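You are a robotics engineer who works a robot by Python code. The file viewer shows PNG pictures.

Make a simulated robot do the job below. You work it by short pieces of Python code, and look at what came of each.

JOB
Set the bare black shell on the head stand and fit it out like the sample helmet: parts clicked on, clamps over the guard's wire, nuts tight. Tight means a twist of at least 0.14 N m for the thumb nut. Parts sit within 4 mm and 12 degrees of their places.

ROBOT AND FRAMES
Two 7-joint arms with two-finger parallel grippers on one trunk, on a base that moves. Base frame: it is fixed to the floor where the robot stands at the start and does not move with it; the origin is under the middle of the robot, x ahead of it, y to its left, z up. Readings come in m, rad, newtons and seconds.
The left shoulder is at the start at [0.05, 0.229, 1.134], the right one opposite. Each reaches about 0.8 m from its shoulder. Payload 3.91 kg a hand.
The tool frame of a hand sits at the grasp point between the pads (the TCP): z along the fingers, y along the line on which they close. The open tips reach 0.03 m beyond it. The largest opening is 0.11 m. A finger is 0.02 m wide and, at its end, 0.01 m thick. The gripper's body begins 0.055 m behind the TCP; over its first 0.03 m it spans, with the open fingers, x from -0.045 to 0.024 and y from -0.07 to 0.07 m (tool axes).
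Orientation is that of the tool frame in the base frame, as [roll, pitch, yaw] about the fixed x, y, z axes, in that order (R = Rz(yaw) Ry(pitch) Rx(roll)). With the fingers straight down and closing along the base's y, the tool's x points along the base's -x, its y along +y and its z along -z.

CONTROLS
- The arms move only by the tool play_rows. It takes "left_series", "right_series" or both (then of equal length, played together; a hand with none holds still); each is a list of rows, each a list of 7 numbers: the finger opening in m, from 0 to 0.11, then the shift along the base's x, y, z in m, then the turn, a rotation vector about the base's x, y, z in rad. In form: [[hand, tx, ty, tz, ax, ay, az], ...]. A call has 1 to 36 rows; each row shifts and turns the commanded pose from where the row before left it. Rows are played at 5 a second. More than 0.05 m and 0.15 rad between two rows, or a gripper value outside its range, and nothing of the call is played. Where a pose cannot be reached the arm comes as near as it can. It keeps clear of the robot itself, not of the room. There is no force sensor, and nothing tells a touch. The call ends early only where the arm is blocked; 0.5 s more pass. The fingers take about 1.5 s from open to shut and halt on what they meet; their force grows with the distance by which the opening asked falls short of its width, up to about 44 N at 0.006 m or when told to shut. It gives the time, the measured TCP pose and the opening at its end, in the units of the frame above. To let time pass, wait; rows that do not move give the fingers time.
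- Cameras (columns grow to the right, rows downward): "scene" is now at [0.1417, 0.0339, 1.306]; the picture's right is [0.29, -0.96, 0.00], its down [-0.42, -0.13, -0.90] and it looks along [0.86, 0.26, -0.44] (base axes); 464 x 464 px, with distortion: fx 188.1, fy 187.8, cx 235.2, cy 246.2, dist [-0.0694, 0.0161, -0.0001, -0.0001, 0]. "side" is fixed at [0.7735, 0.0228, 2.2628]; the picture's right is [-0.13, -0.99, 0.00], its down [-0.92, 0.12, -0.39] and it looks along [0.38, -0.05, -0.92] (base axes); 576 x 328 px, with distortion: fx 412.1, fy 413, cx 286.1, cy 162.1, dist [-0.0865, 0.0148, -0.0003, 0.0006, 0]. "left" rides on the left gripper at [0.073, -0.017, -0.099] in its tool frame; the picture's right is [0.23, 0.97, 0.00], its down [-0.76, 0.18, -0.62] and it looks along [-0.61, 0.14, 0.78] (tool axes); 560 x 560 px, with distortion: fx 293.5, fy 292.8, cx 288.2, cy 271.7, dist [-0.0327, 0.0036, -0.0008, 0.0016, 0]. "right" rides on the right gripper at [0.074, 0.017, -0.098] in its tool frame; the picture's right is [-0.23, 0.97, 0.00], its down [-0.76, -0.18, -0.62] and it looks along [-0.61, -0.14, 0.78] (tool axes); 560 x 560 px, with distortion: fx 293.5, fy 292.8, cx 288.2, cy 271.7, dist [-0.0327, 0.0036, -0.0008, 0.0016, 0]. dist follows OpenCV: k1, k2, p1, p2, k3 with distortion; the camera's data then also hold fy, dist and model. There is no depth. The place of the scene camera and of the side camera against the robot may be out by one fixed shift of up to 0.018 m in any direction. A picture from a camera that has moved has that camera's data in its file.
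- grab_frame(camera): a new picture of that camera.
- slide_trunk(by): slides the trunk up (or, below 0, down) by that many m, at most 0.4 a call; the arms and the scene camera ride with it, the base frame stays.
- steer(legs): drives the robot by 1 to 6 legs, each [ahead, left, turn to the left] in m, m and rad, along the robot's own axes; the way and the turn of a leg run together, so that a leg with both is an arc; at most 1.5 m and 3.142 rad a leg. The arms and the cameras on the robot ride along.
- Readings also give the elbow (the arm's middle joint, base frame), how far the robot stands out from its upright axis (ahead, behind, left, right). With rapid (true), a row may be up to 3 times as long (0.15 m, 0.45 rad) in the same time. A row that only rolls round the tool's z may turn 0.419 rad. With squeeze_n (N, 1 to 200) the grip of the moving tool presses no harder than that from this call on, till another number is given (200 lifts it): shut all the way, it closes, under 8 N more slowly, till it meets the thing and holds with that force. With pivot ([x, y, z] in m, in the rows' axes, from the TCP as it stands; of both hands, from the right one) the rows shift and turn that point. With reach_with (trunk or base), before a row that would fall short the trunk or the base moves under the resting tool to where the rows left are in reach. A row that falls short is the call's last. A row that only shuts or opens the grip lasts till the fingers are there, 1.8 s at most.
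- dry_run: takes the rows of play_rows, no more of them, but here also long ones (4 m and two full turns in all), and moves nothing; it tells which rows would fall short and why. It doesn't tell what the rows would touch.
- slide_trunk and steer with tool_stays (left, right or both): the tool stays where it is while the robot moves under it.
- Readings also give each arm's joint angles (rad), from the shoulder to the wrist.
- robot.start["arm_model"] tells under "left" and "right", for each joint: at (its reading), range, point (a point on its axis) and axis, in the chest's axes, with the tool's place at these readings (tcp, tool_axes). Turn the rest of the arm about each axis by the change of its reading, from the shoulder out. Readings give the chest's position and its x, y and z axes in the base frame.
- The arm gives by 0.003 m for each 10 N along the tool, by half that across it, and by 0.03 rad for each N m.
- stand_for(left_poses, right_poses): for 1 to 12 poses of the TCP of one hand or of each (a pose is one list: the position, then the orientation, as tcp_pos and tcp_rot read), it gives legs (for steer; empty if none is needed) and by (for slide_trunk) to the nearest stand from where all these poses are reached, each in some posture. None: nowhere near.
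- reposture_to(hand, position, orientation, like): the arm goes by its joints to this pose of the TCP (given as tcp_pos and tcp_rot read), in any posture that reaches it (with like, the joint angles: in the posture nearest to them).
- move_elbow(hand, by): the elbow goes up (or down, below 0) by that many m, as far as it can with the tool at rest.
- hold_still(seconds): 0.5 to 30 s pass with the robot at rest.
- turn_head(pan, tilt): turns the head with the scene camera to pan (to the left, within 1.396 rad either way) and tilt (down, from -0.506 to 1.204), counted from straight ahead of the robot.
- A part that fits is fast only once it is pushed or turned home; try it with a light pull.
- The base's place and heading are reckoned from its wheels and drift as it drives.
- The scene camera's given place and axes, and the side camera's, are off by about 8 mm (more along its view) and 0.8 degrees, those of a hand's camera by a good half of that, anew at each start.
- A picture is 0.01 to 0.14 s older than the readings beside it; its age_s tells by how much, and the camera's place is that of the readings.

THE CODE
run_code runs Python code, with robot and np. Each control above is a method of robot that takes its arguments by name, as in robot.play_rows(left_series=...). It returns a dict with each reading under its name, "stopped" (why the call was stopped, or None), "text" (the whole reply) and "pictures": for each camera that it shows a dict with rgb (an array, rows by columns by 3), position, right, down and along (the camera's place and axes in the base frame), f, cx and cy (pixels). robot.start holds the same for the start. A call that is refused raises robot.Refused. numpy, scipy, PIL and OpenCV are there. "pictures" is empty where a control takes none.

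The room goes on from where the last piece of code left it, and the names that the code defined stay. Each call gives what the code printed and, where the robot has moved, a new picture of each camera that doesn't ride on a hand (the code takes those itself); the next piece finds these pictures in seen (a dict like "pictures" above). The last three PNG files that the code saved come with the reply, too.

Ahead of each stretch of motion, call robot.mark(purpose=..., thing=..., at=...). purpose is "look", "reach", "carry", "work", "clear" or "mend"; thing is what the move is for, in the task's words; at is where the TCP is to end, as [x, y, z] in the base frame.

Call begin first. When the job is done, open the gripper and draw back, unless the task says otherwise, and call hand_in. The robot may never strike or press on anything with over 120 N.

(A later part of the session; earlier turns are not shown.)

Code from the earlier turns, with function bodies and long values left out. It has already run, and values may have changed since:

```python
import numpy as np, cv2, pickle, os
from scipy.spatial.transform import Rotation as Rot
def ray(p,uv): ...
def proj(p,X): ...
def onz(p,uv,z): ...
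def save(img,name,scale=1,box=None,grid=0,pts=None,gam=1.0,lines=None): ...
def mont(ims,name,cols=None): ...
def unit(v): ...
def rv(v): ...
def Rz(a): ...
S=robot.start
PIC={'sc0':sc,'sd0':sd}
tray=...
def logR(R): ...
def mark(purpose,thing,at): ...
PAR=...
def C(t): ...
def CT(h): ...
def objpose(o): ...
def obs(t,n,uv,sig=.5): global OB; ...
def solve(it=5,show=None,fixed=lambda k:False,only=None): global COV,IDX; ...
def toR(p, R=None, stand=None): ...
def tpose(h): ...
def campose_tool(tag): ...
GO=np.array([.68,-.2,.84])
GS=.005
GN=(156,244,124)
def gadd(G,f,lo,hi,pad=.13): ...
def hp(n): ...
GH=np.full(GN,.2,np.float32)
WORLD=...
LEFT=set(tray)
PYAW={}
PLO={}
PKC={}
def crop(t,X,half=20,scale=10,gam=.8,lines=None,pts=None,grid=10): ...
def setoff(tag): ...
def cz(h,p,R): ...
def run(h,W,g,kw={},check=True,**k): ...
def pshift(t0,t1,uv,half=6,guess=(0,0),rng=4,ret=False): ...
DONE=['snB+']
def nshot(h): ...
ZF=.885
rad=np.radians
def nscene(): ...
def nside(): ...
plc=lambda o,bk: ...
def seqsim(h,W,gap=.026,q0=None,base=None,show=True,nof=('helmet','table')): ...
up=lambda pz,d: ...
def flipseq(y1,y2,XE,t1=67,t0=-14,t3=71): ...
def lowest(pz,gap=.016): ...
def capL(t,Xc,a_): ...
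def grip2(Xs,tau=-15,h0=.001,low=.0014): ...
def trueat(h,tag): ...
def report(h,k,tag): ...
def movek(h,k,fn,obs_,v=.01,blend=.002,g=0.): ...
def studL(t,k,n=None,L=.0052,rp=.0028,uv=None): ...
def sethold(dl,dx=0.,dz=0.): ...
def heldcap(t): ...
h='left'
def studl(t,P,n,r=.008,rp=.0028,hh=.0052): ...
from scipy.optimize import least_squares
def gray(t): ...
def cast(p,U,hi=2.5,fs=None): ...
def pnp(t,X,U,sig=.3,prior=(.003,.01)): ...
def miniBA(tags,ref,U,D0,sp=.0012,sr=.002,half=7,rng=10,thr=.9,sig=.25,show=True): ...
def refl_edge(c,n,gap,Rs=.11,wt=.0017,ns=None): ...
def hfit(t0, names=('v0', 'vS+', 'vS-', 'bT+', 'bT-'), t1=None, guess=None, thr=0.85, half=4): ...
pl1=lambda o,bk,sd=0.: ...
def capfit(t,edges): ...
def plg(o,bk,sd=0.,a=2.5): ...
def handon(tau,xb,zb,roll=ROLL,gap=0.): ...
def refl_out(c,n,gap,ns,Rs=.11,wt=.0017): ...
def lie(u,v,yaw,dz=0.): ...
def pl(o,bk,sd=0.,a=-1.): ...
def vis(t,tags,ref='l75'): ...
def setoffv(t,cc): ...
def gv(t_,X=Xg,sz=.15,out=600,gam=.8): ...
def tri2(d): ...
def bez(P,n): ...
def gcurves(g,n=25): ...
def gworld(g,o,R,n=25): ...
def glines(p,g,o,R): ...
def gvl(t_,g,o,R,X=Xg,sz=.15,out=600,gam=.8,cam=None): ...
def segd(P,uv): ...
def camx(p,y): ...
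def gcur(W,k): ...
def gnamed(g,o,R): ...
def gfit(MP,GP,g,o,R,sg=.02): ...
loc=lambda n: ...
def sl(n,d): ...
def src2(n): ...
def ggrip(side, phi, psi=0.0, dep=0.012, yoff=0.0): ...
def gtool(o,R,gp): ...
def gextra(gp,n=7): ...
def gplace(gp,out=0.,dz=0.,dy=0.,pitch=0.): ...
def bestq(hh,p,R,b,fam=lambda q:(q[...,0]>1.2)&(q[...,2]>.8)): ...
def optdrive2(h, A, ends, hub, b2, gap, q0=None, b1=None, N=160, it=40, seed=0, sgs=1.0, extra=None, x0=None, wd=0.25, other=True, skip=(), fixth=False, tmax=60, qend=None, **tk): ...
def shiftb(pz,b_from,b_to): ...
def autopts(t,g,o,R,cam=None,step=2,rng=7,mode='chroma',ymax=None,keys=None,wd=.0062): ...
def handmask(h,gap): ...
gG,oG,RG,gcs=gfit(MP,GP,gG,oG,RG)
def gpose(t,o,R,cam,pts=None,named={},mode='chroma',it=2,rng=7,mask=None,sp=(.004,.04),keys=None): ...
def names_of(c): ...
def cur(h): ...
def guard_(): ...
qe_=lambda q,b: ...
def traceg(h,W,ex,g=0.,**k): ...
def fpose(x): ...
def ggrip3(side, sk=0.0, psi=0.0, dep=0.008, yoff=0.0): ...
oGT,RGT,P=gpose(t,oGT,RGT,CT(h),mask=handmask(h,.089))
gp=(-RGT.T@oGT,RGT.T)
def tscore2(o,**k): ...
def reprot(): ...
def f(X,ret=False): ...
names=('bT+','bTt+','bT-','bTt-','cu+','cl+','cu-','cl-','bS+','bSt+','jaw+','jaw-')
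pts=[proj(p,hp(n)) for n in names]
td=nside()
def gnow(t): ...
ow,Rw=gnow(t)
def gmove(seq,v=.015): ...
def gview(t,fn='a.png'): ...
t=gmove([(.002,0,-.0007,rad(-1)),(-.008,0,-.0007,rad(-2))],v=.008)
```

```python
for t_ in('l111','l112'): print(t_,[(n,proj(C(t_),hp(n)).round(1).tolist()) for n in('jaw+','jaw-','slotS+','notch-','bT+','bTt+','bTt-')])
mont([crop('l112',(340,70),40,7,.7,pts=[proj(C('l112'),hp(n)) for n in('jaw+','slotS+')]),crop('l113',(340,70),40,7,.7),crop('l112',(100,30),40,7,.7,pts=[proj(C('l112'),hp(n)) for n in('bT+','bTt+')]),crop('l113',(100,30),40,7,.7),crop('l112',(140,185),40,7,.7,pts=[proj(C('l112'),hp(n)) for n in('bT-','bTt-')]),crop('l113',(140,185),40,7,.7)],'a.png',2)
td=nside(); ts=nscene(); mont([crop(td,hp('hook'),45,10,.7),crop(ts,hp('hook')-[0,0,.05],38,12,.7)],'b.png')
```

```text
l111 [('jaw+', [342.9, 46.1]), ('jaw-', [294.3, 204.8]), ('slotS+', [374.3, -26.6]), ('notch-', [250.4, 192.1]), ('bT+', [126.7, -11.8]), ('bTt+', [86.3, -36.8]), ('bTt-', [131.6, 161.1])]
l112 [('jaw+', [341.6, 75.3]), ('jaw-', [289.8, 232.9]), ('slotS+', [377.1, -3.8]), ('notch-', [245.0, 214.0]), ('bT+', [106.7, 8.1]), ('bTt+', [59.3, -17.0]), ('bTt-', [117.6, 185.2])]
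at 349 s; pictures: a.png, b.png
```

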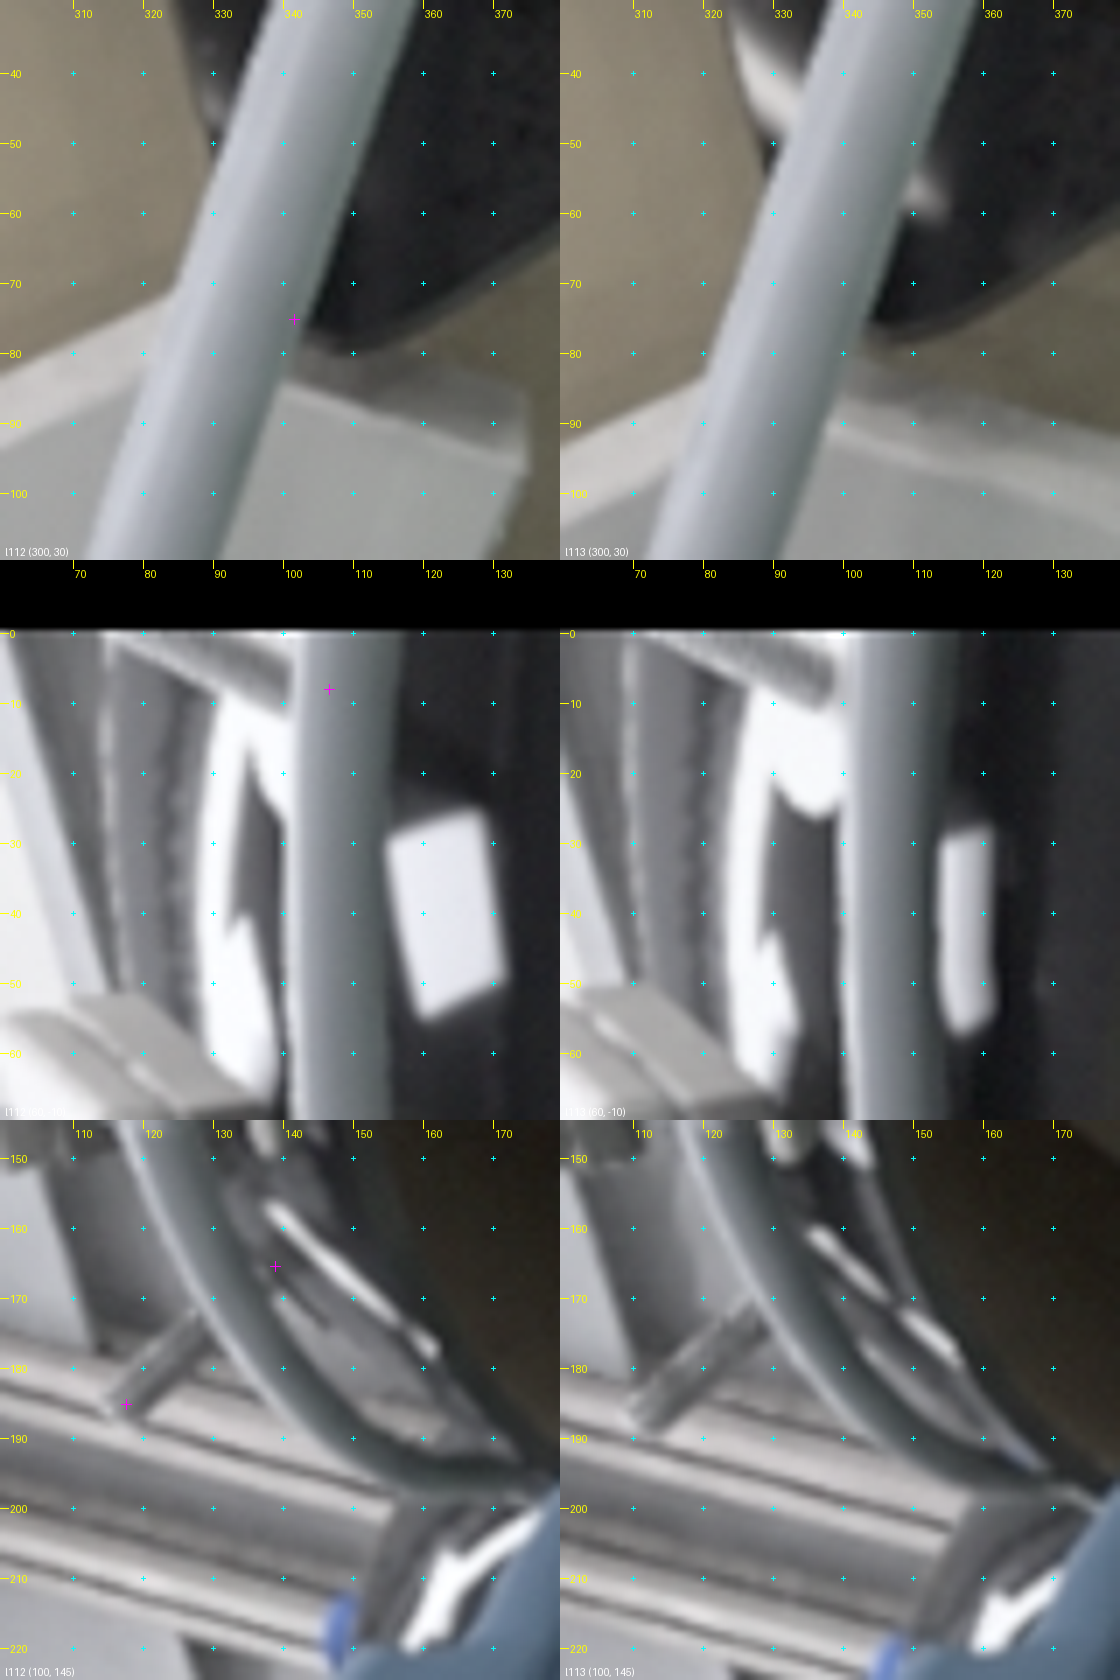

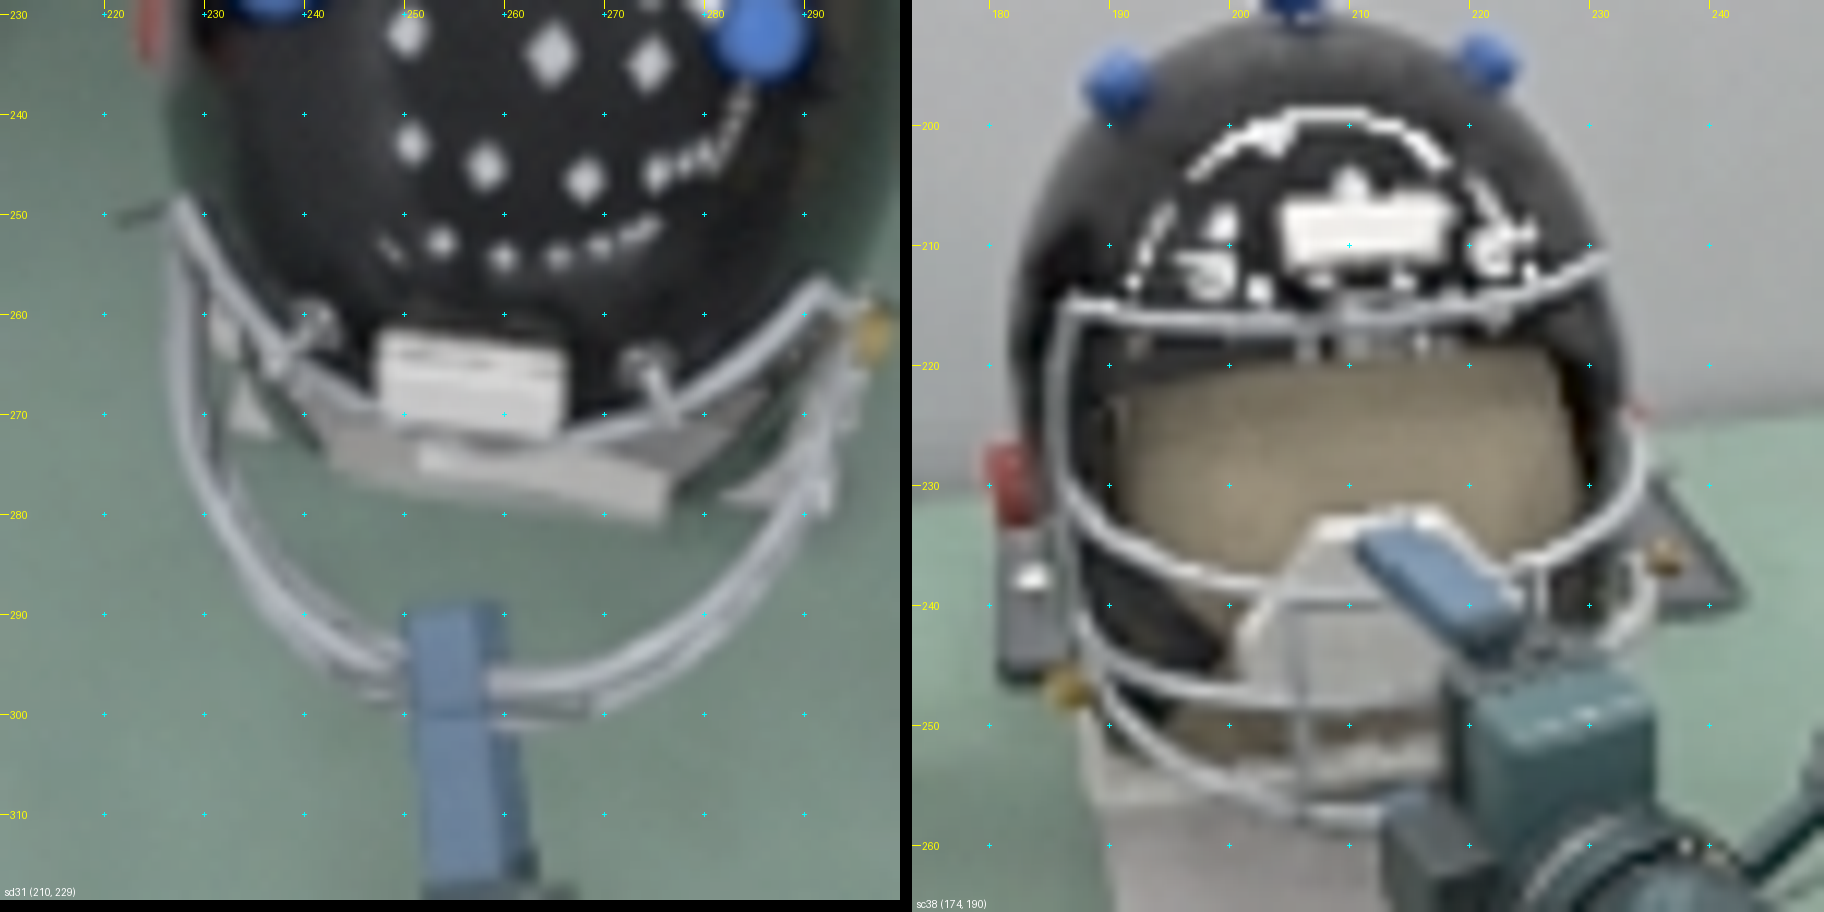

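```python
q=CT(h); p_,R_=campose_tool('l112'); tl_=lambda X:R_.T@(X-p_)
t_,Rh=objpose('H'); oS,RSh=tl_(t_),R_.T@Rh   # shell in the tool frame at l112
def shellfit(prs,oS,RSh,sp=(.01,.05)):
    Xm=np.array([x[0] for x in prs]); Uu=np.array([x[1] for x in prs],float)
    f=lambda x:np.r_[((proj(q,oS+x[:3]+Xm@(rv(x[3:])@RSh).T)-Uu)/.6).ravel(),x[:3]/sp[0],x[3:]/sp[1]]
    s=least_squares(f,np.zeros(6),x_scale=.001,loss='soft_l1'); o,R=oS+s.x[:3],rv(s.x[3:])@RSh
    print('res',np.abs(s.fun[:-6]).mean().round(2),'sleeve',(R.T@(oGT-o)*1e3).round(1),'turn',np.degrees(logR(R.T@RGT)).round(1),'B+',(R.T@(oGT+RGT@gG[6:9]-o)*1e3).round(1),'B-',(R.T@(oGT+RGT@(gG[6:9]*[1,-1,1])-o)*1e3).round(1)); return o,R
tH,RH=objpose('H')
F112=[(loc('cu+'),(101.7,105)),(loc('cl+'),(129.7,112)),(loc('cl-'),(137.8,149.3)),(loc('bTt-'),(116.8,185))]
oS,RSh=shellfit(F112,oS,RSh,(.0015,.004))
def onray(uv,Xm):
    o,d=ray(q,uv); X=oS+RSh@Xm; return RSh.T@(o+d*((X-o)@d)-oS)
FE=[((101.7,105),loc('cu+')),((129.7,112),loc('cl+')),((137.8,149.3),loc('cl-')),((116.8,185),loc('bTt-')),((68,52),np.array([.113,.026,.075])),((349,80.3),loc('jaw+')),((101,152),np.array([.127,-.026,.063])),((148,116),np.array([.12,0,.035]))][:7]
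FM=[onray(u,X) for u,X in FE]
U113=[(94.3,104.5),(122.5,112),(131.5,150),(111,187),(62.5,50.5),(347,78.7),(94.5,152.5)]
U2=[np.array(u)+pshift('l112','l113',u,5,tuple(np.array(v)-u),3) for (u,_),v in zip(FE,U113)]; print(np.round(U2,1))
o2,R2=shellfit(list(zip(FM,U113)),oS,RSh); p_,R_=campose_tool('l113'); print('shell moved',((p_+R_@o2-t_)*1e3).round(1),np.degrees(logR(R_@R2@Rh.T)).round(1))
```

```text
res 0.58 sleeve [134.9   2.   46.1] turn [0.2 0.4 0.2] B+ [ 81.3 102.3 -63.9] B- [ 81.9 -97.9 -64.6]
[[ 93.5 104.8]
 [122.8 112.3]
 [131.3 150. ]
 [110.6 188.4]
 [ 61.   50.4]
 [348.4  79.1]
 [ 94.6 152.3]]
res 0.47 sleeve [131.    0.4  44.7] turn [-0.   1.5 -1.3] B+ [ 77.8 101.6 -64.7] B- [ 73.3 -98.5 -64.6]
shell moved [7.  1.8 3. ] [0.1 1.6 1.2]
at 349 s; pictures: none, as the robot has not moved
```

```python
t=gmove([(-.009,.002,-.001,rad(-4)),(-.015,.002,-.001,rad(-5))],v=.008); gview(t); x=hfit('sd15'); print(S['left_finger_gap'])
def grel(t,prev,Uprev,oS,RSh):
    Un=[np.array(u)+pshift(prev,t,u,5,(0,0),9) for u in Uprev]; print(np.round(Un,1).tolist()); o,R=shellfit(list(zip(FM,Un)),oS,RSh); return Un,o,R
U114,o3,R3=grel(t,'l113',U113,o2,R2)
```

```text
left at [0.8076 0.3464 1.0222] meas-cmd mm [-2.8  1.6  3.1] deg [ 0.14 -2.7  -0.1 ] gap 0.0891 q [ 1.6   0.19  2.05  1.92  1.13 -0.63 -1.02] elb [0.39 0.16 1.15] cz 1.1469
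l114 sleeve in shell frame mm [117.6  -0.4  56.3] turn deg [-0.  -2.1 -0.1]
v0 [ 7.7 -0.7] 0.65 vS+ [10.   1.2] 0.83 vS- [11.   0.6] 0.73 bT+ [10.6  1.5] 0.83 bT- [10.5  2.7] 0.79 Traceback (most recent call last):
  File "code382", line 1, in <module>
    t=gmove([(-.009,.002,-.001,rad(-4)),(-.015,.002,-.001,rad(-5))],v=.008); gview(t); x=hfit('sd15'); print(S['left_finger_gap'])
                                                                                         ~~~~^^^^^^^^
numpy.linalg.LinAlgError: 1-dimensional array given. Array must be two-dimensional
at 350 s; pictures: scene, side, a.png
```

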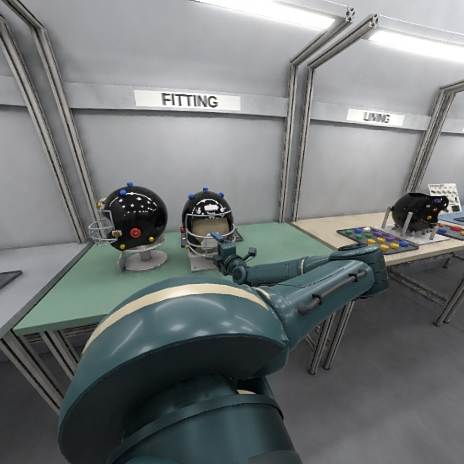

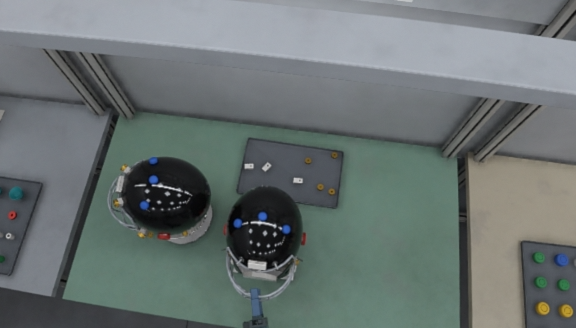

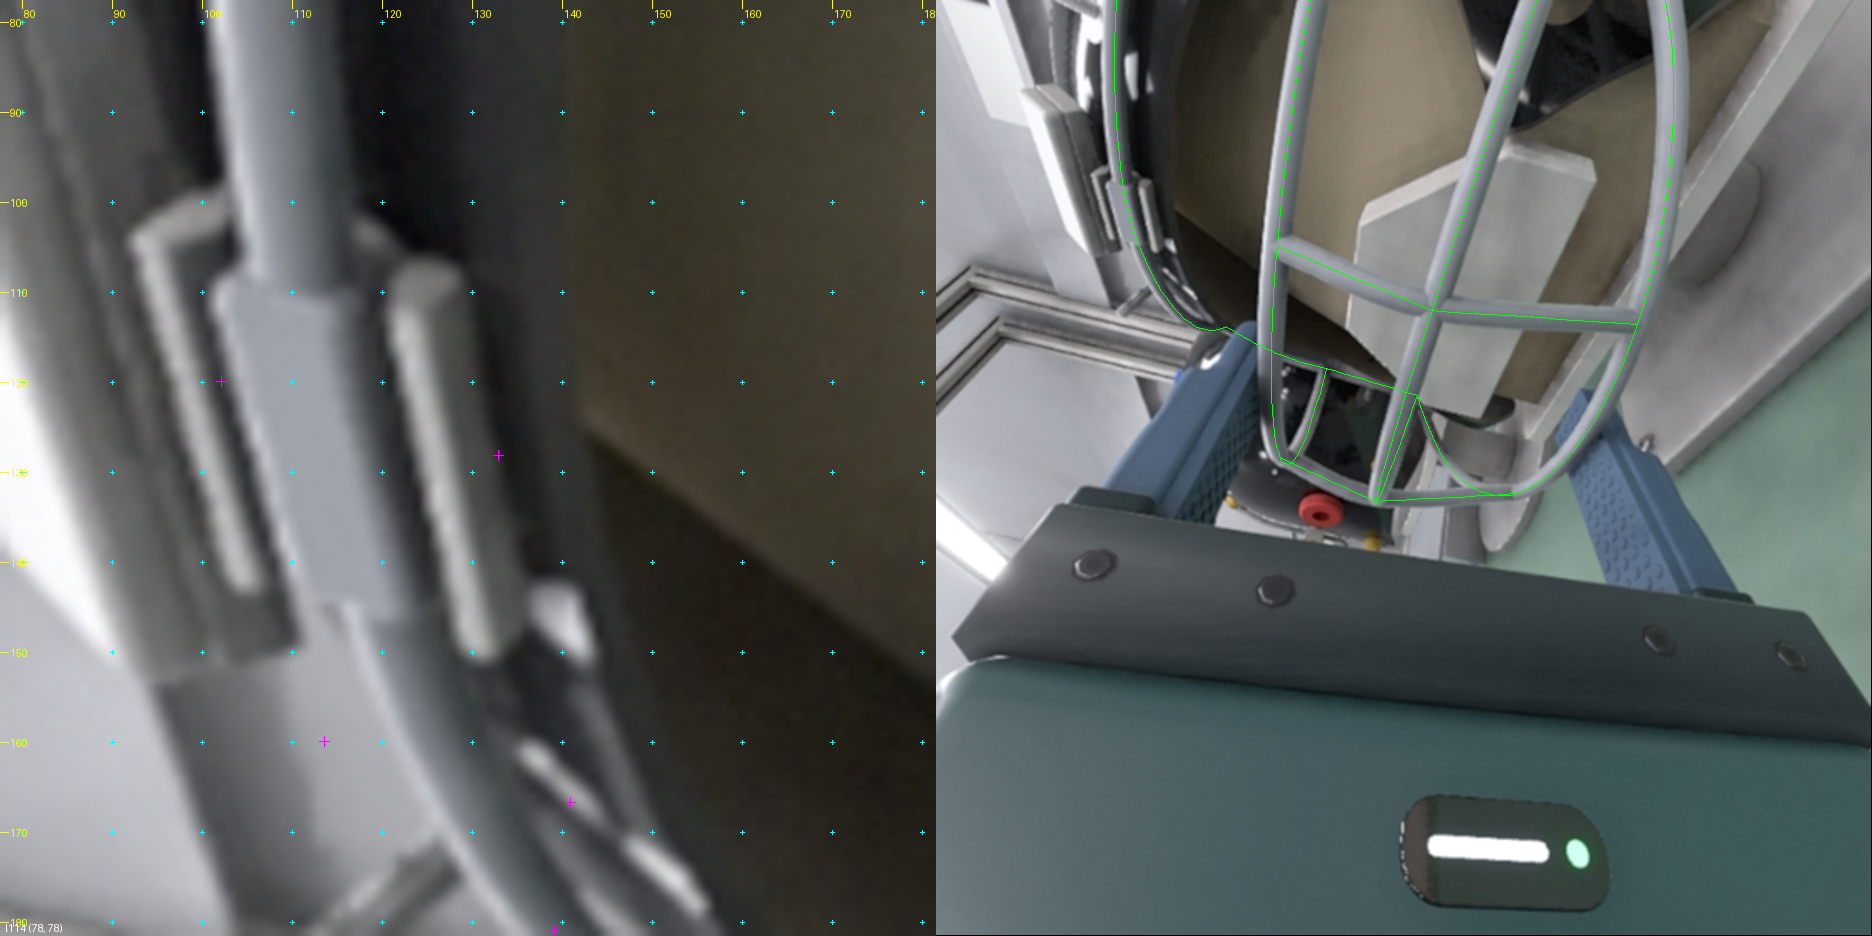

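```python
def grel(t,prev,Uprev,oS,RSh,rng=9):
    Un=[np.array(u)+pshift(prev,t,u,5,(0,0),rng) for u in Uprev]; print(np.round(Un,1).tolist()); o,R=shellfit(list(zip(FM,Un)),oS,RSh); p_,R_=campose_tool(t); t_,Rh=objpose('H'); print('shell moved',((p_+R_@o-t_)*1e3).round(1),np.degrees(logR(R_@R@Rh.T)).round(1)); return Un,o,R
U114,o3,R3=grel(t,'l113',U113,o2,R2)
t=gmove([(.003,0.,-.001,0.),(.0135,-.001,-.001,rad(1))],v=.015); gview(t); print(S['left_finger_gap'])
try: x=hfit('sd15')
except Exception as e: print(e)
U115,o4,R4=grel(t,'l114',U114,o3,R3)
```

```text
[[93.4, 104.6], [121.9, 112.1], [130.9, 150.1], [110.0, 189.9], [53.5, 51.3], [347.3, 78.0], [100.3, 149.7]]
res 2.38 sleeve [129.9   0.2  44.9] turn [ 0.3 -0.9  0.2] B+ [ 78.6 100.7 -66.1] B- [ 79.4 -99.5 -67.1]
shell moved [11.3  0.3  8.6] [ 0.3  1.2 -0.3]
left at [0.7964 0.3458 1.0096] meas-cmd mm [3.1 1.1 0.3] deg [ 0.02  0.31 -0.09] gap 0.0891 q [ 1.53  0.15  2.09  1.93  1.24 -0.67 -1.03] elb [0.38 0.16 1.12] cz 1.1463
l115 sleeve in shell frame mm [134.2   0.1  47. ] turn deg [ 0.1  0.9 -0. ]
0.0891
v0 [-4.   0.7] 0.97 vS+ [-4.5  0.2] 0.94 vS- [-4.2  0.9] 0.99 bT+ [-3.5  3.6] 0.92 bT- [-1.9  1.3] 0.94 -> [-3.6  0.7] yaw -0.7
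[[93.3, 104.6], [121.8, 112.2], [130.9, 150.1], [107.6, 180.9], [62.5, 56.7], [348.1, 77.6], [95.3, 151.8]]
res 2.71 sleeve [130.3   0.   45. ] turn [-0.5  2.2 -0.7] B+ [ 74.6  99.9 -64.5] B- [  72.2 -100.3  -62.8]
shell moved [-5.   1.  -0.9] [-0.6  1.3  0.6]
at 350 s; pictures: scene, side, a.png
```

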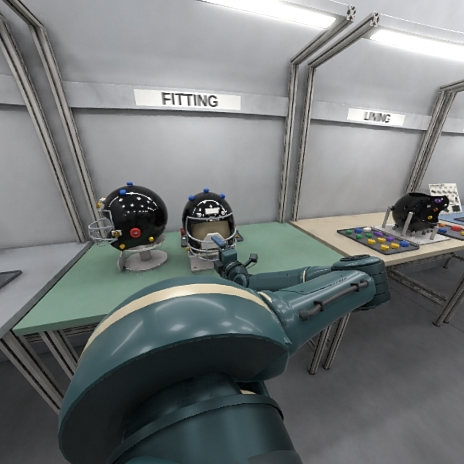

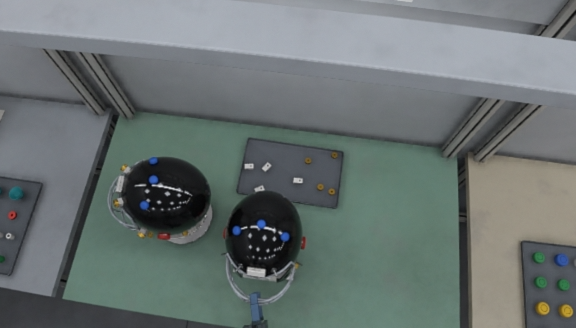

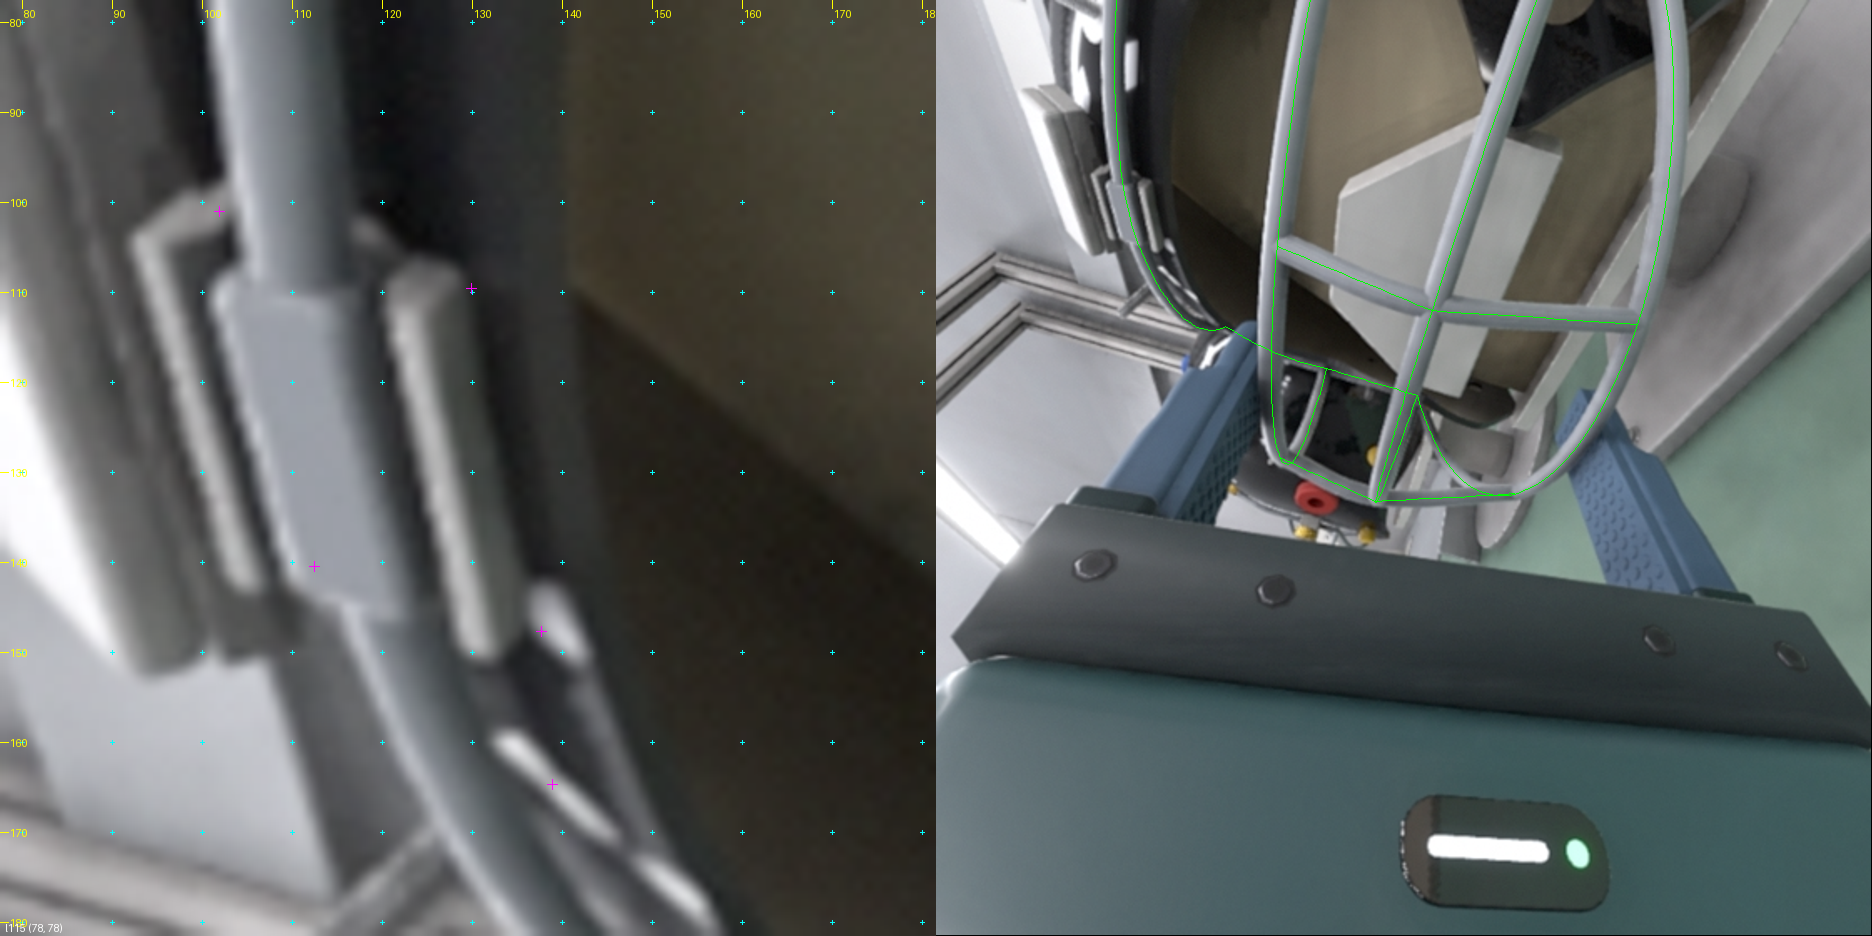

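```python
DONE.append('guard')
L=[]
for t_ in PIC:
    if t_[0] in 'rl' and t_[1:].isdigit():
        p=C(t_)
        for n in('C1','C2','C3','C4'):
            X=PAR['p',n]; d=X-p['position']; D=np.linalg.norm(d)
            if D<.3 and d@p['along']>.65*D:
                uv=proj(p,X); hm=handmask('left',.03)
                if 15<uv[0]<545 and 15<uv[1]<300: L.append((round(D,3),t_,n,uv.round().astype(int).tolist(),round(np.degrees(np.arcsin(-d[2]/D)))))
L.sort(); print(L[:30]); print({n:PAR['p',n].round(4) for n in sorted(LEFT)},PYAW,{n:tray[n] for n in('C1','N1')})
mont([crop(t_,np.array(uv),int(.026*293/D),int(450/(2*int(.026*293/D))),.9) for D,t_,n,uv,e in L[:16]],'a.png',4)
```

```text
[(np.float64(0.109), 'r31', 'C4', [124, 138], 40), (np.float64(0.129), 'r30', 'C4', [134, 84], 49), (np.float64(0.133), 'l50', 'C4', [282, 97], 86), (np.float64(0.139), 'l33', 'C4', [160, 275], 62), (np.float64(0.159), 'r36', 'C1', [416, 234], 67), (np.float64(0.167), 'l32', 'C4', [169, 298], 66), (np.float64(0.169), 'l49', 'C4', [281, 105], 87), (np.float64(0.17), 'r43', 'C2', [205, 239], 59), (np.float64(0.174), 'r54', 'C4', [411, 282], 60), (np.float64(0.18), 'r35', 'C1', [406, 251], 70), (np.float64(0.184), 'l41', 'C4', [98, 158], 46), (np.float64(0.195), 'r42', 'C2', [218, 251], 62), (np.float64(0.199), 'r53', 'C4', [402, 271], 63), (np.float64(0.206), 'r31', 'C3', [321, 248], 20), (np.float64(0.207), 'r43', 'C1', [155, 162], 45), (np.float64(0.209), 'l40', 'C4', [114, 190], 51), (np.float64(0.216), 'r31', 'C2', [198, 264], 19), (np.float64(0.218), 'r30', 'C3', [317, 218], 26), (np.float64(0.227), 'r30', 'C2', [200, 235], 25), (np.float64(0.229), 'r42', 'C1', [174, 182], 49), (np.float64(0.243), 'l32', 'C2', [35, 166], 39), (np.float64(0.247), 'r24', 'C2', [39, 299], 38), (np.float64(0.257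), 'r23', 'C2', [66, 300], 42), (np.float64(0.262), 'r47', 'C2', [222, 272], 61), (np.float64(0.269), 'r31', 'C1', [236, 283], 15), (np.float64(0.279), 'r30', 'C1', [236, 260], 21), (np.float64(0.289), 'r17', 'C2', [43, 222], 38), (np.float64(0.297), 'r47', 'C1', [165, 251], 51)]
{'C1': array([1.2703, 0.4333, 0.8933]), 'C2': array([1.2752, 0.3704, 0.8934]), 'C3': array([1.1887, 0.3822, 0.8935]), 'C4': array([1.239 , 0.2521, 0.8941]), 'N1': array([1.3555, 0.132 , 0.8895]), 'N2': array([1.3205, 0.2249, 0.8899]), 'N3': array([1.2264, 0.1707, 0.8898]), 'N4': array([1.2142, 0.1293, 0.8897])} {'C1': np.float64(-1.4113951253172081), 'C2': np.float64(-0.6345396324091803), 'C3': np.float64(-1.0096797986322719), 'C4': np.float64(-1.4894872422895689), 'BU': np.float64(-2.0791307965341925)} {'C1': ((248.7, 165.8), 'white', 0.015), 'N1': ((334.3, 154.5), 'yellow', 0.011)}
at 350 s; pictures: a.png
```

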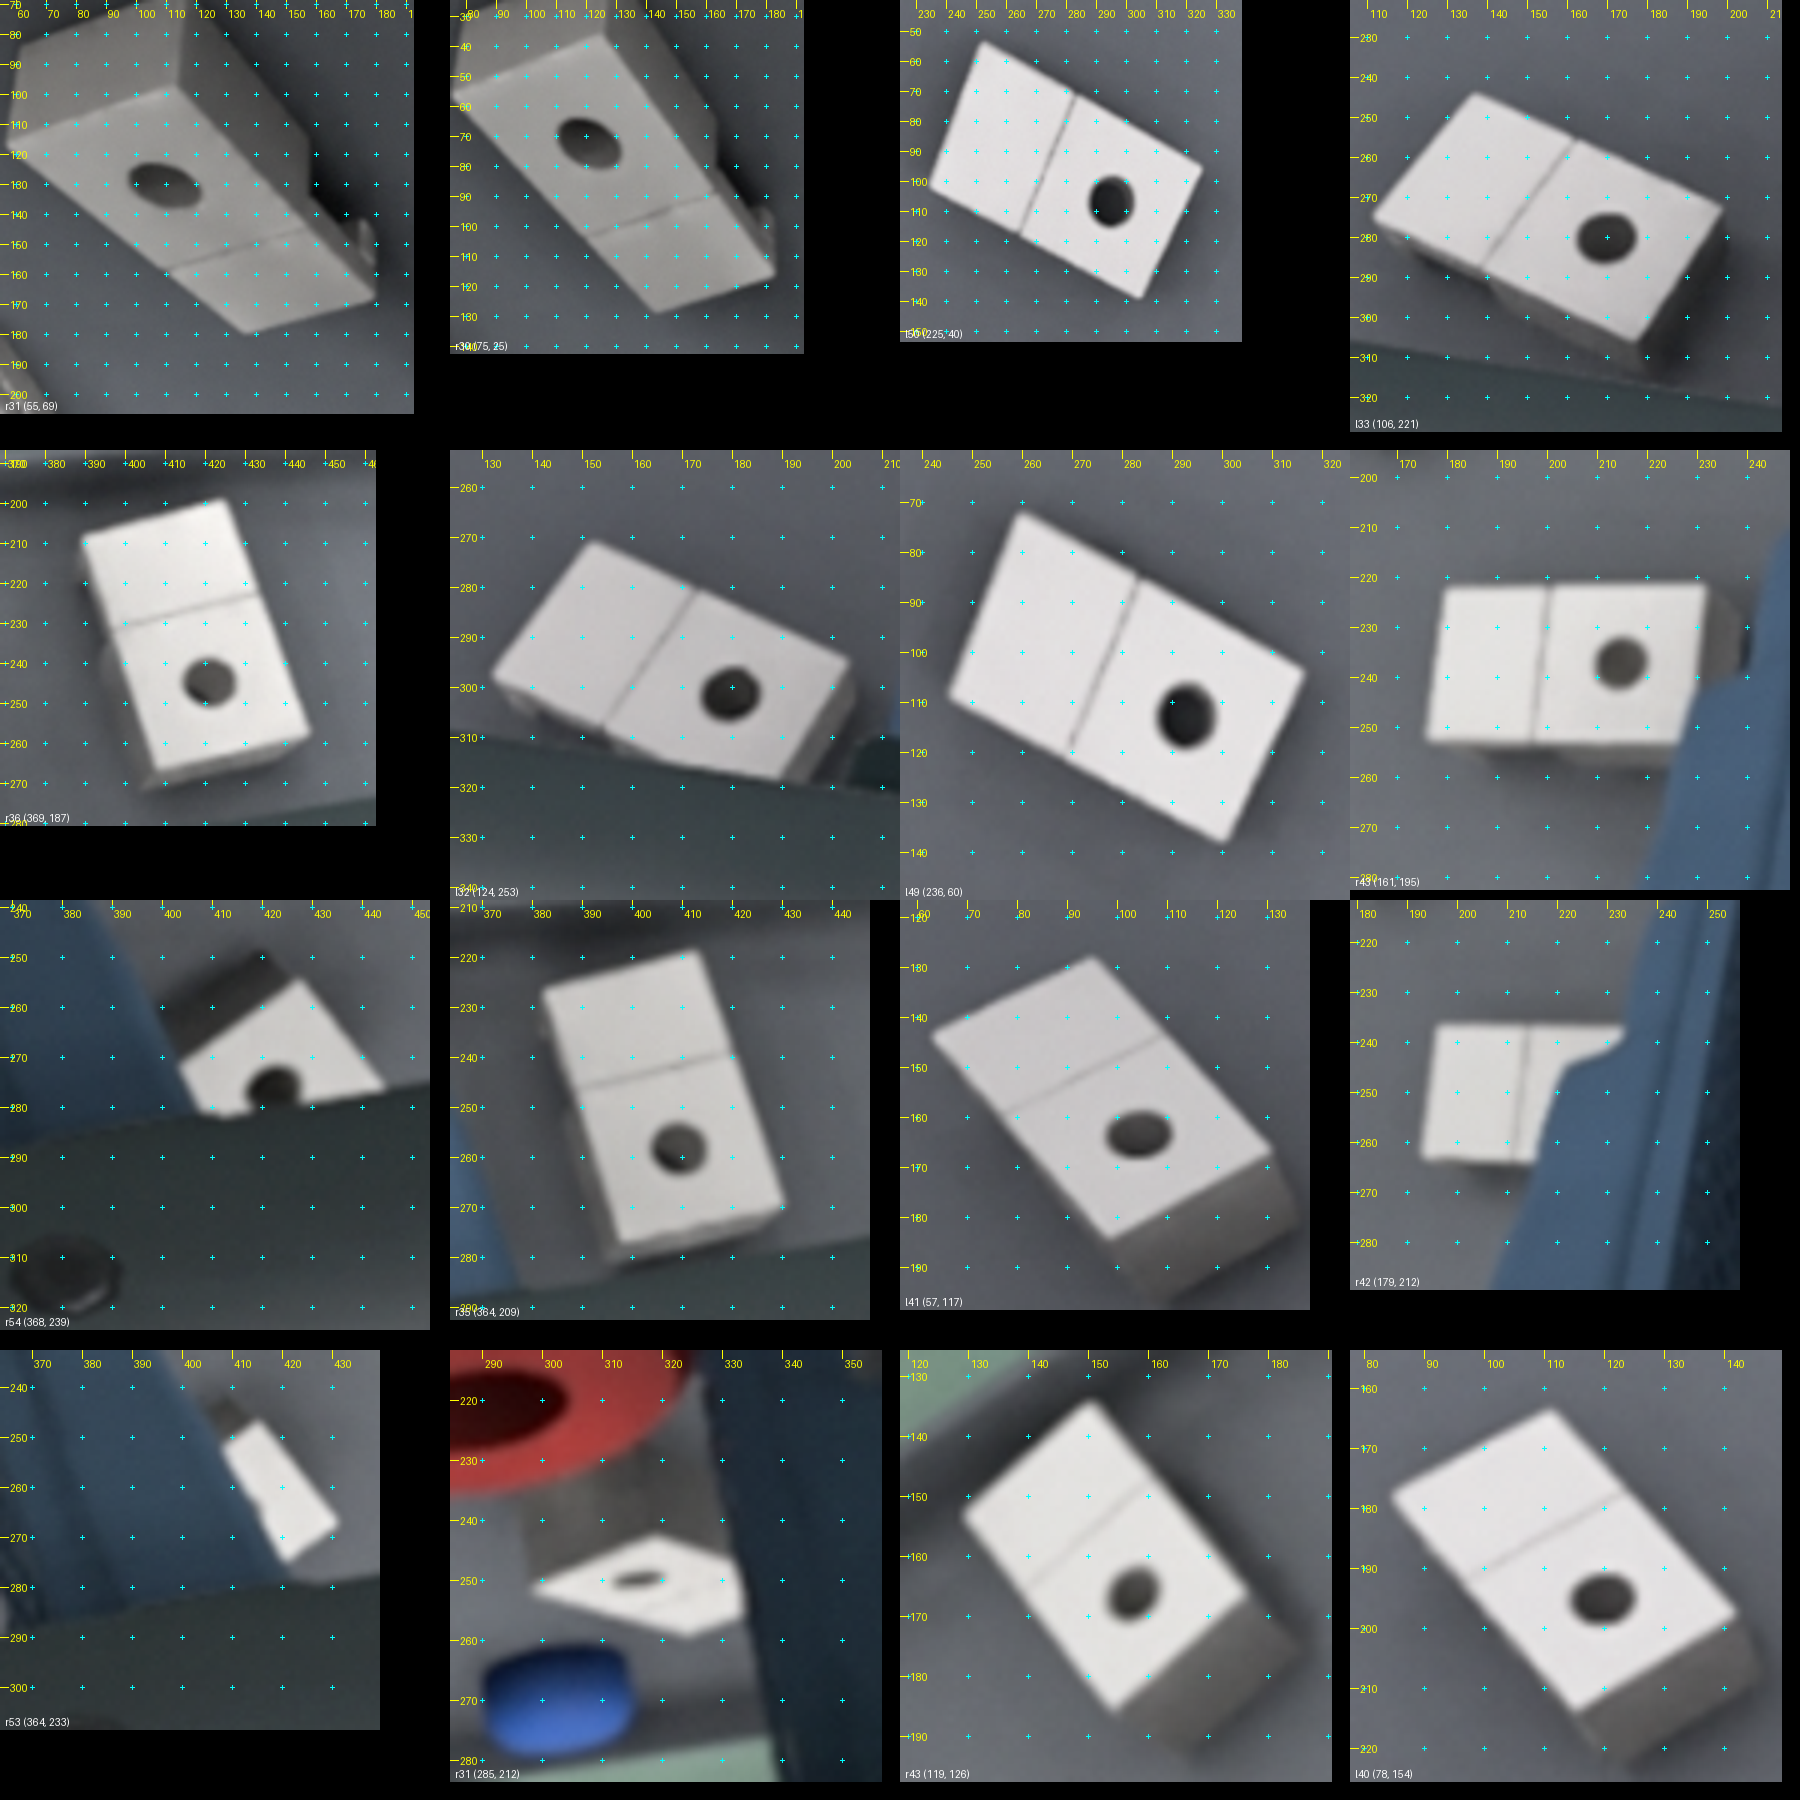

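```python
CO={'l50':dict(s=[(252,53),(234.3,101.3)],e=[(325.5,95.5),(305,139)],o=(295,106.7),m=[(283.5,71),(264.5,117.5)]),
'l49':dict(s=[(259.3,71.7),(245,109)],e=[(316.5,104),(300.7,138.3)],o=(293,112.7)),
'l33':dict(s=[(137,243.7),(111,274.7)],e=[(198.7,272.7),(177,306)],o=(169.8,280)),
'r31':dict(e=[(57,117),(113.5,97)],s=[(136.5,180),(179.7,167)],o=(109.5,130.3)),
'r30':dict(e=[(75.7,56),(125,35.5)],s=[(143.5,129),(183,116.7)],o=(121.7,72.3)),
'l41':dict(s=[(95,127.7),(63,144)],e=[(131,166.7),(98.5,184.5)],o=(104.3,163.3),b=[(136,181),(108,197.5)]),
'l40':dict(s=[(111,163.3),(84.3,178)],e=[(142,197.3),(115.3,214)],o=(119.7,195),b=[(146,208),(122,223)])}
tags=list(CO); CS_={t_:C(t_) for t_ in tags}
def cf(x,ret=False):
    o=np.r_[x[:3]]; Rc=Rz(x[3]); xa,xb,w,H_,xs=x[4:9]; r=[]
    for i,t_ in enumerate(tags):
        cam=camx(CS_[t_],x[9+6*i:15+6*i]); d=CO[t_]; r+=list((proj(cam,o+Rc@[0,0,H_])-d['o'])/.4)
        for k_,(xx,zz) in dict(s=(xb,H_),e=(xa,H_),m=(xs,H_),b=(xa,0)).items():
            if k_ in d:
                P=proj(cam,o+np.array([[xx,w,zz],[xx,-w,zz]])@Rc.T); Uu=np.array(d[k_]); e1,e2=P-Uu,P[::-1]-Uu; r+=list((e1 if np.abs(e1).sum()<np.abs(e2).sum() else e2).ravel()/(1. if k_=='b' else .5))
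    y=x[9:].reshape(-1,6); return np.r_[r,(y[:,:3]/.001).ravel(),(y[:,3:]/.002).ravel(),(x[2]-ZF)/.002]
x0=np.r_[1.239,.246,ZF,rad(95),-.009,.022,.009,.0135,.009,np.zeros(6*len(tags))]
s=least_squares(cf,x0,x_scale=.001,loss='soft_l1'); print(s.cost,len(s.fun),s.x[:4].round(4),(s.x[4:9]*1e3).round(2))
o=s.x[:3]; cam=camx(CS_['l50'],s.x[9:15]); print('hole dia',np.linalg.norm(onz(cam,(287.2,106.7),o[2]+s.x[7])-onz(cam,(302.8,106.7),o[2]+s.x[7]))*1e3)
mont([crop('r30',(200,232),26,16,.8),crop('r31',(200,262),28,15,.8),crop('r19',(92,76),26,16,.8),crop('r31',(150,130),50,8,.7)],'a.png',2)
```

```text
11.791896898803346 125 [1.2388 0.246  0.8847 1.5939] [-8.84 22.17  8.75 11.31  9.32]
hole dia 6.154416841896628
at 350 s; pictures: a.png
```

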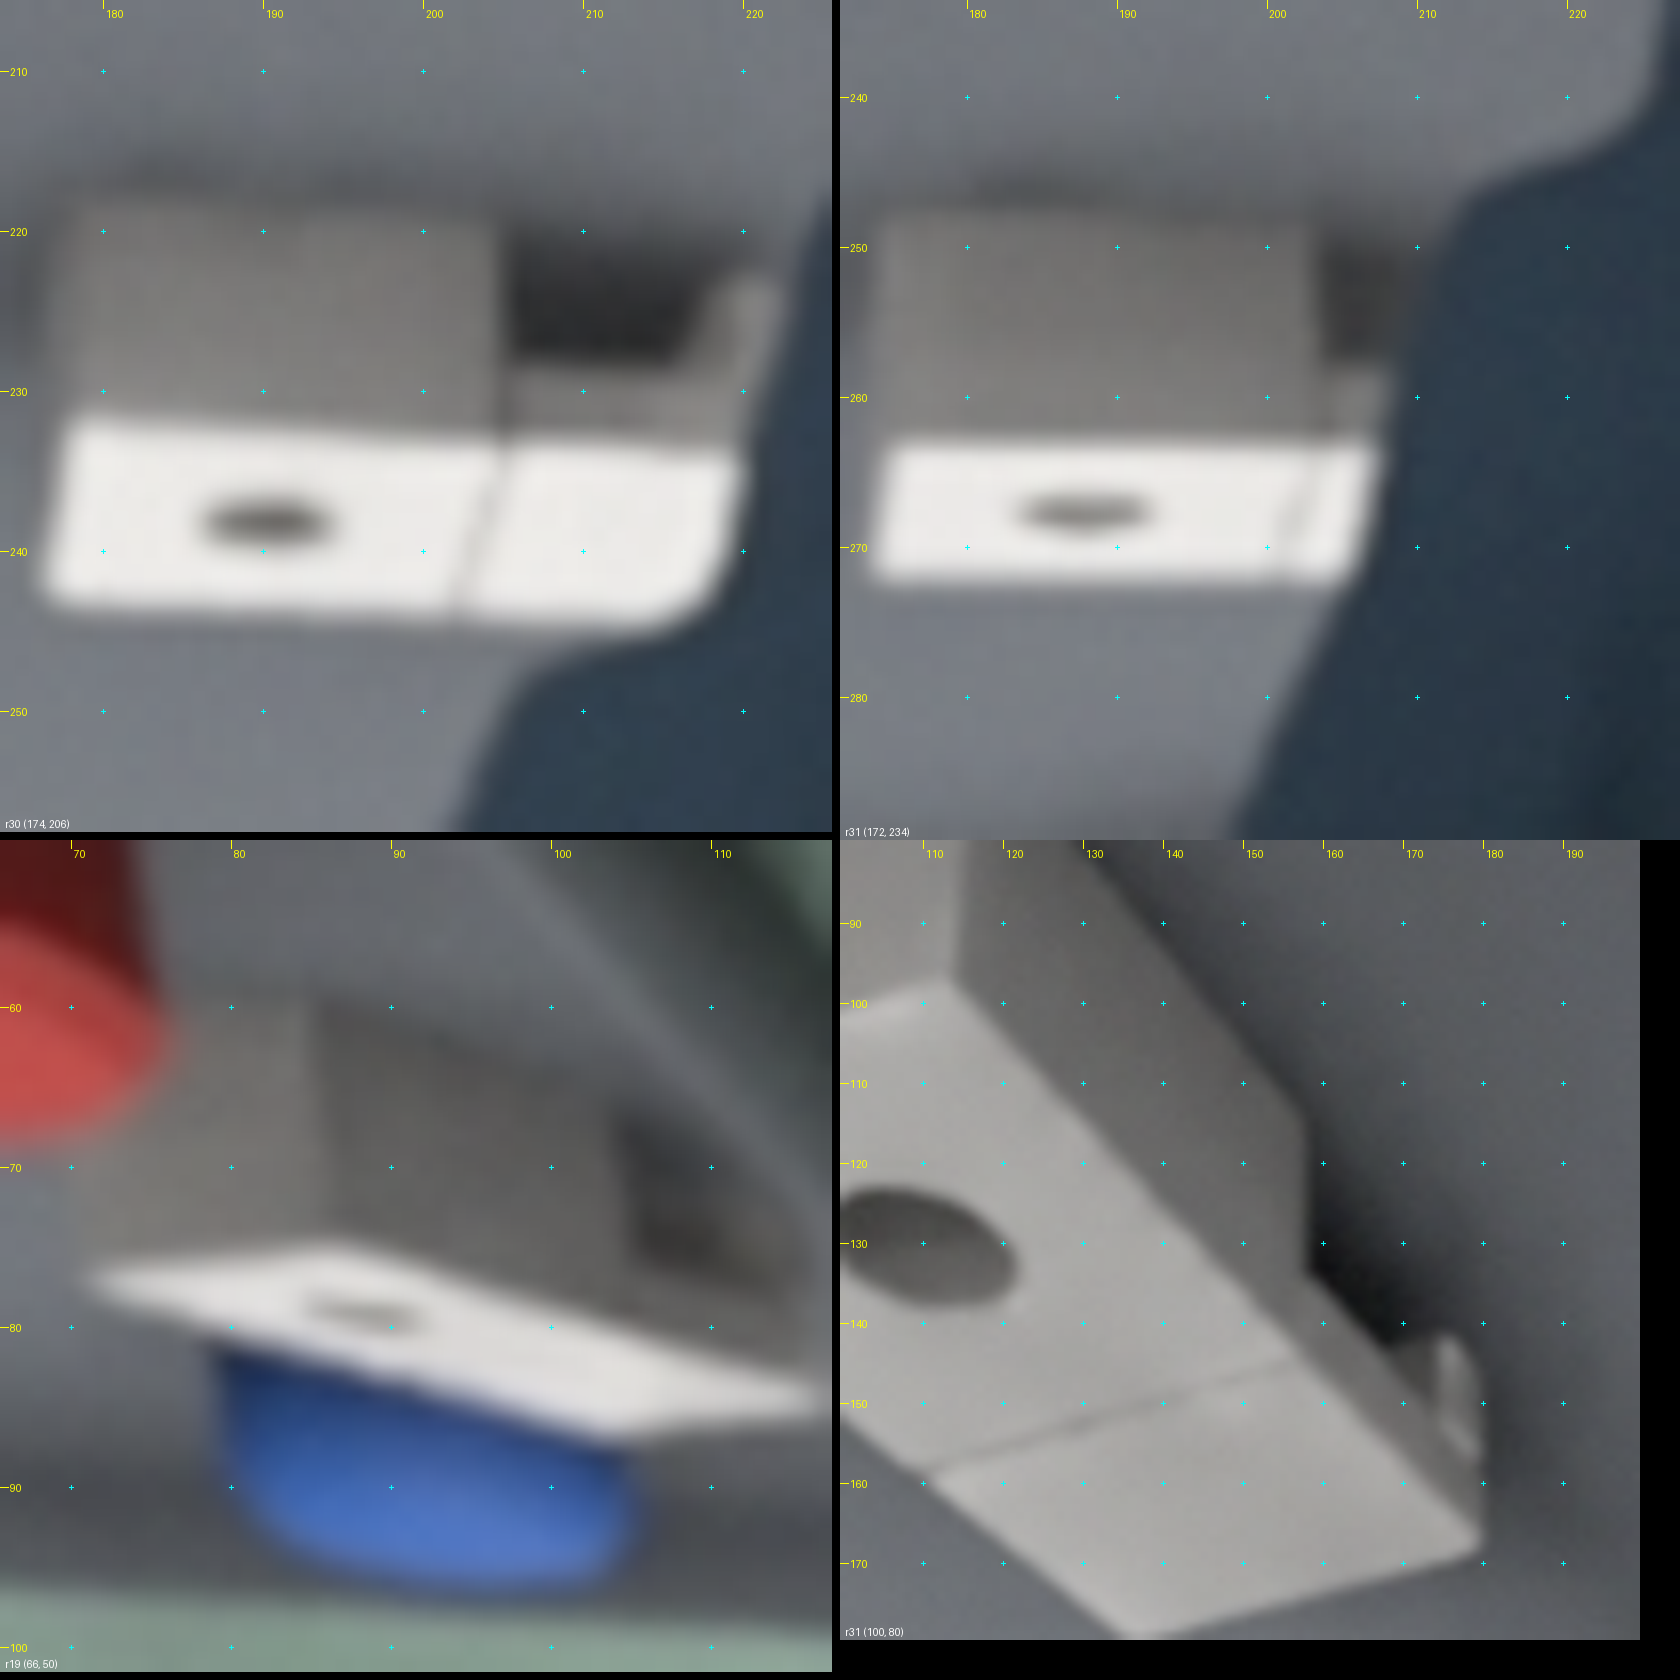

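```python
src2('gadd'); print(GO,GN,GS)
oGS=np.array([.1295,0,.0455]); RGS=Rot.from_rotvec([0,rad(.7),0]).as_matrix()
GW=gworld(gG,oGS,RGS,60); GPTS=np.concatenate(list(GW.values()))
from scipy.spatial import cKDTree
kt=cKDTree(GPTS)
gadd(GH,lambda P:kt.query(P.reshape(-1,3))[0].reshape(P.shape[:-1])-.0032,GPTS.min(0),GPTS.max(0),.09); PLO.clear(); PKC.clear()
tH,RH=objpose('H'); print(WORLD['helmet'](tH+np.array([[.195,0,-.056],[.23,0,-.056],[.16,0,0]])@RH.T))
SEAT={}
for n,w in(('bS','side+'),('bT','brow+')):
    b=PAR['m',n]; a=unit(PAR['m',n+'t']-b); P=GW[w]-b; r=P-np.outer(P@a,a); i=np.linalg.norm(r,axis=1).argmin(); ex=unit(r[i]); tg=unit(GW[w][i+1]-GW[w][i-1])
    print(n,'axis',a.round(3),'len %.1f'%(np.linalg.norm(PAR['m',n+'t']-b)*1e3),'wire dist %.1f height %.1f'%(np.linalg.norm(r[i])*1e3,P[i]@a*1e3),'ex',ex.round(3),'tangent.ex %.2f tangent.a %.2f'%(tg@ex,tg@a)); SEAT[n]=(a,ex)
```

```text
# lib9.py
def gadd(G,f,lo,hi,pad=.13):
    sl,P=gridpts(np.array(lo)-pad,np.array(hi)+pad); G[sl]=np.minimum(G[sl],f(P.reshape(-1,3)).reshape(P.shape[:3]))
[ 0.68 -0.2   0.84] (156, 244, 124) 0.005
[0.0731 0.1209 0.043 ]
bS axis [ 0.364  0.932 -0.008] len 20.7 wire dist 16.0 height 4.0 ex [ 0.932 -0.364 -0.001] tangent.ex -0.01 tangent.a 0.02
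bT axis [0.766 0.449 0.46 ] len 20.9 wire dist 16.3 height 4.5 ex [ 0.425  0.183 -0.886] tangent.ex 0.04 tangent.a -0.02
at 350 s; pictures: none, as the robot has not moved
```

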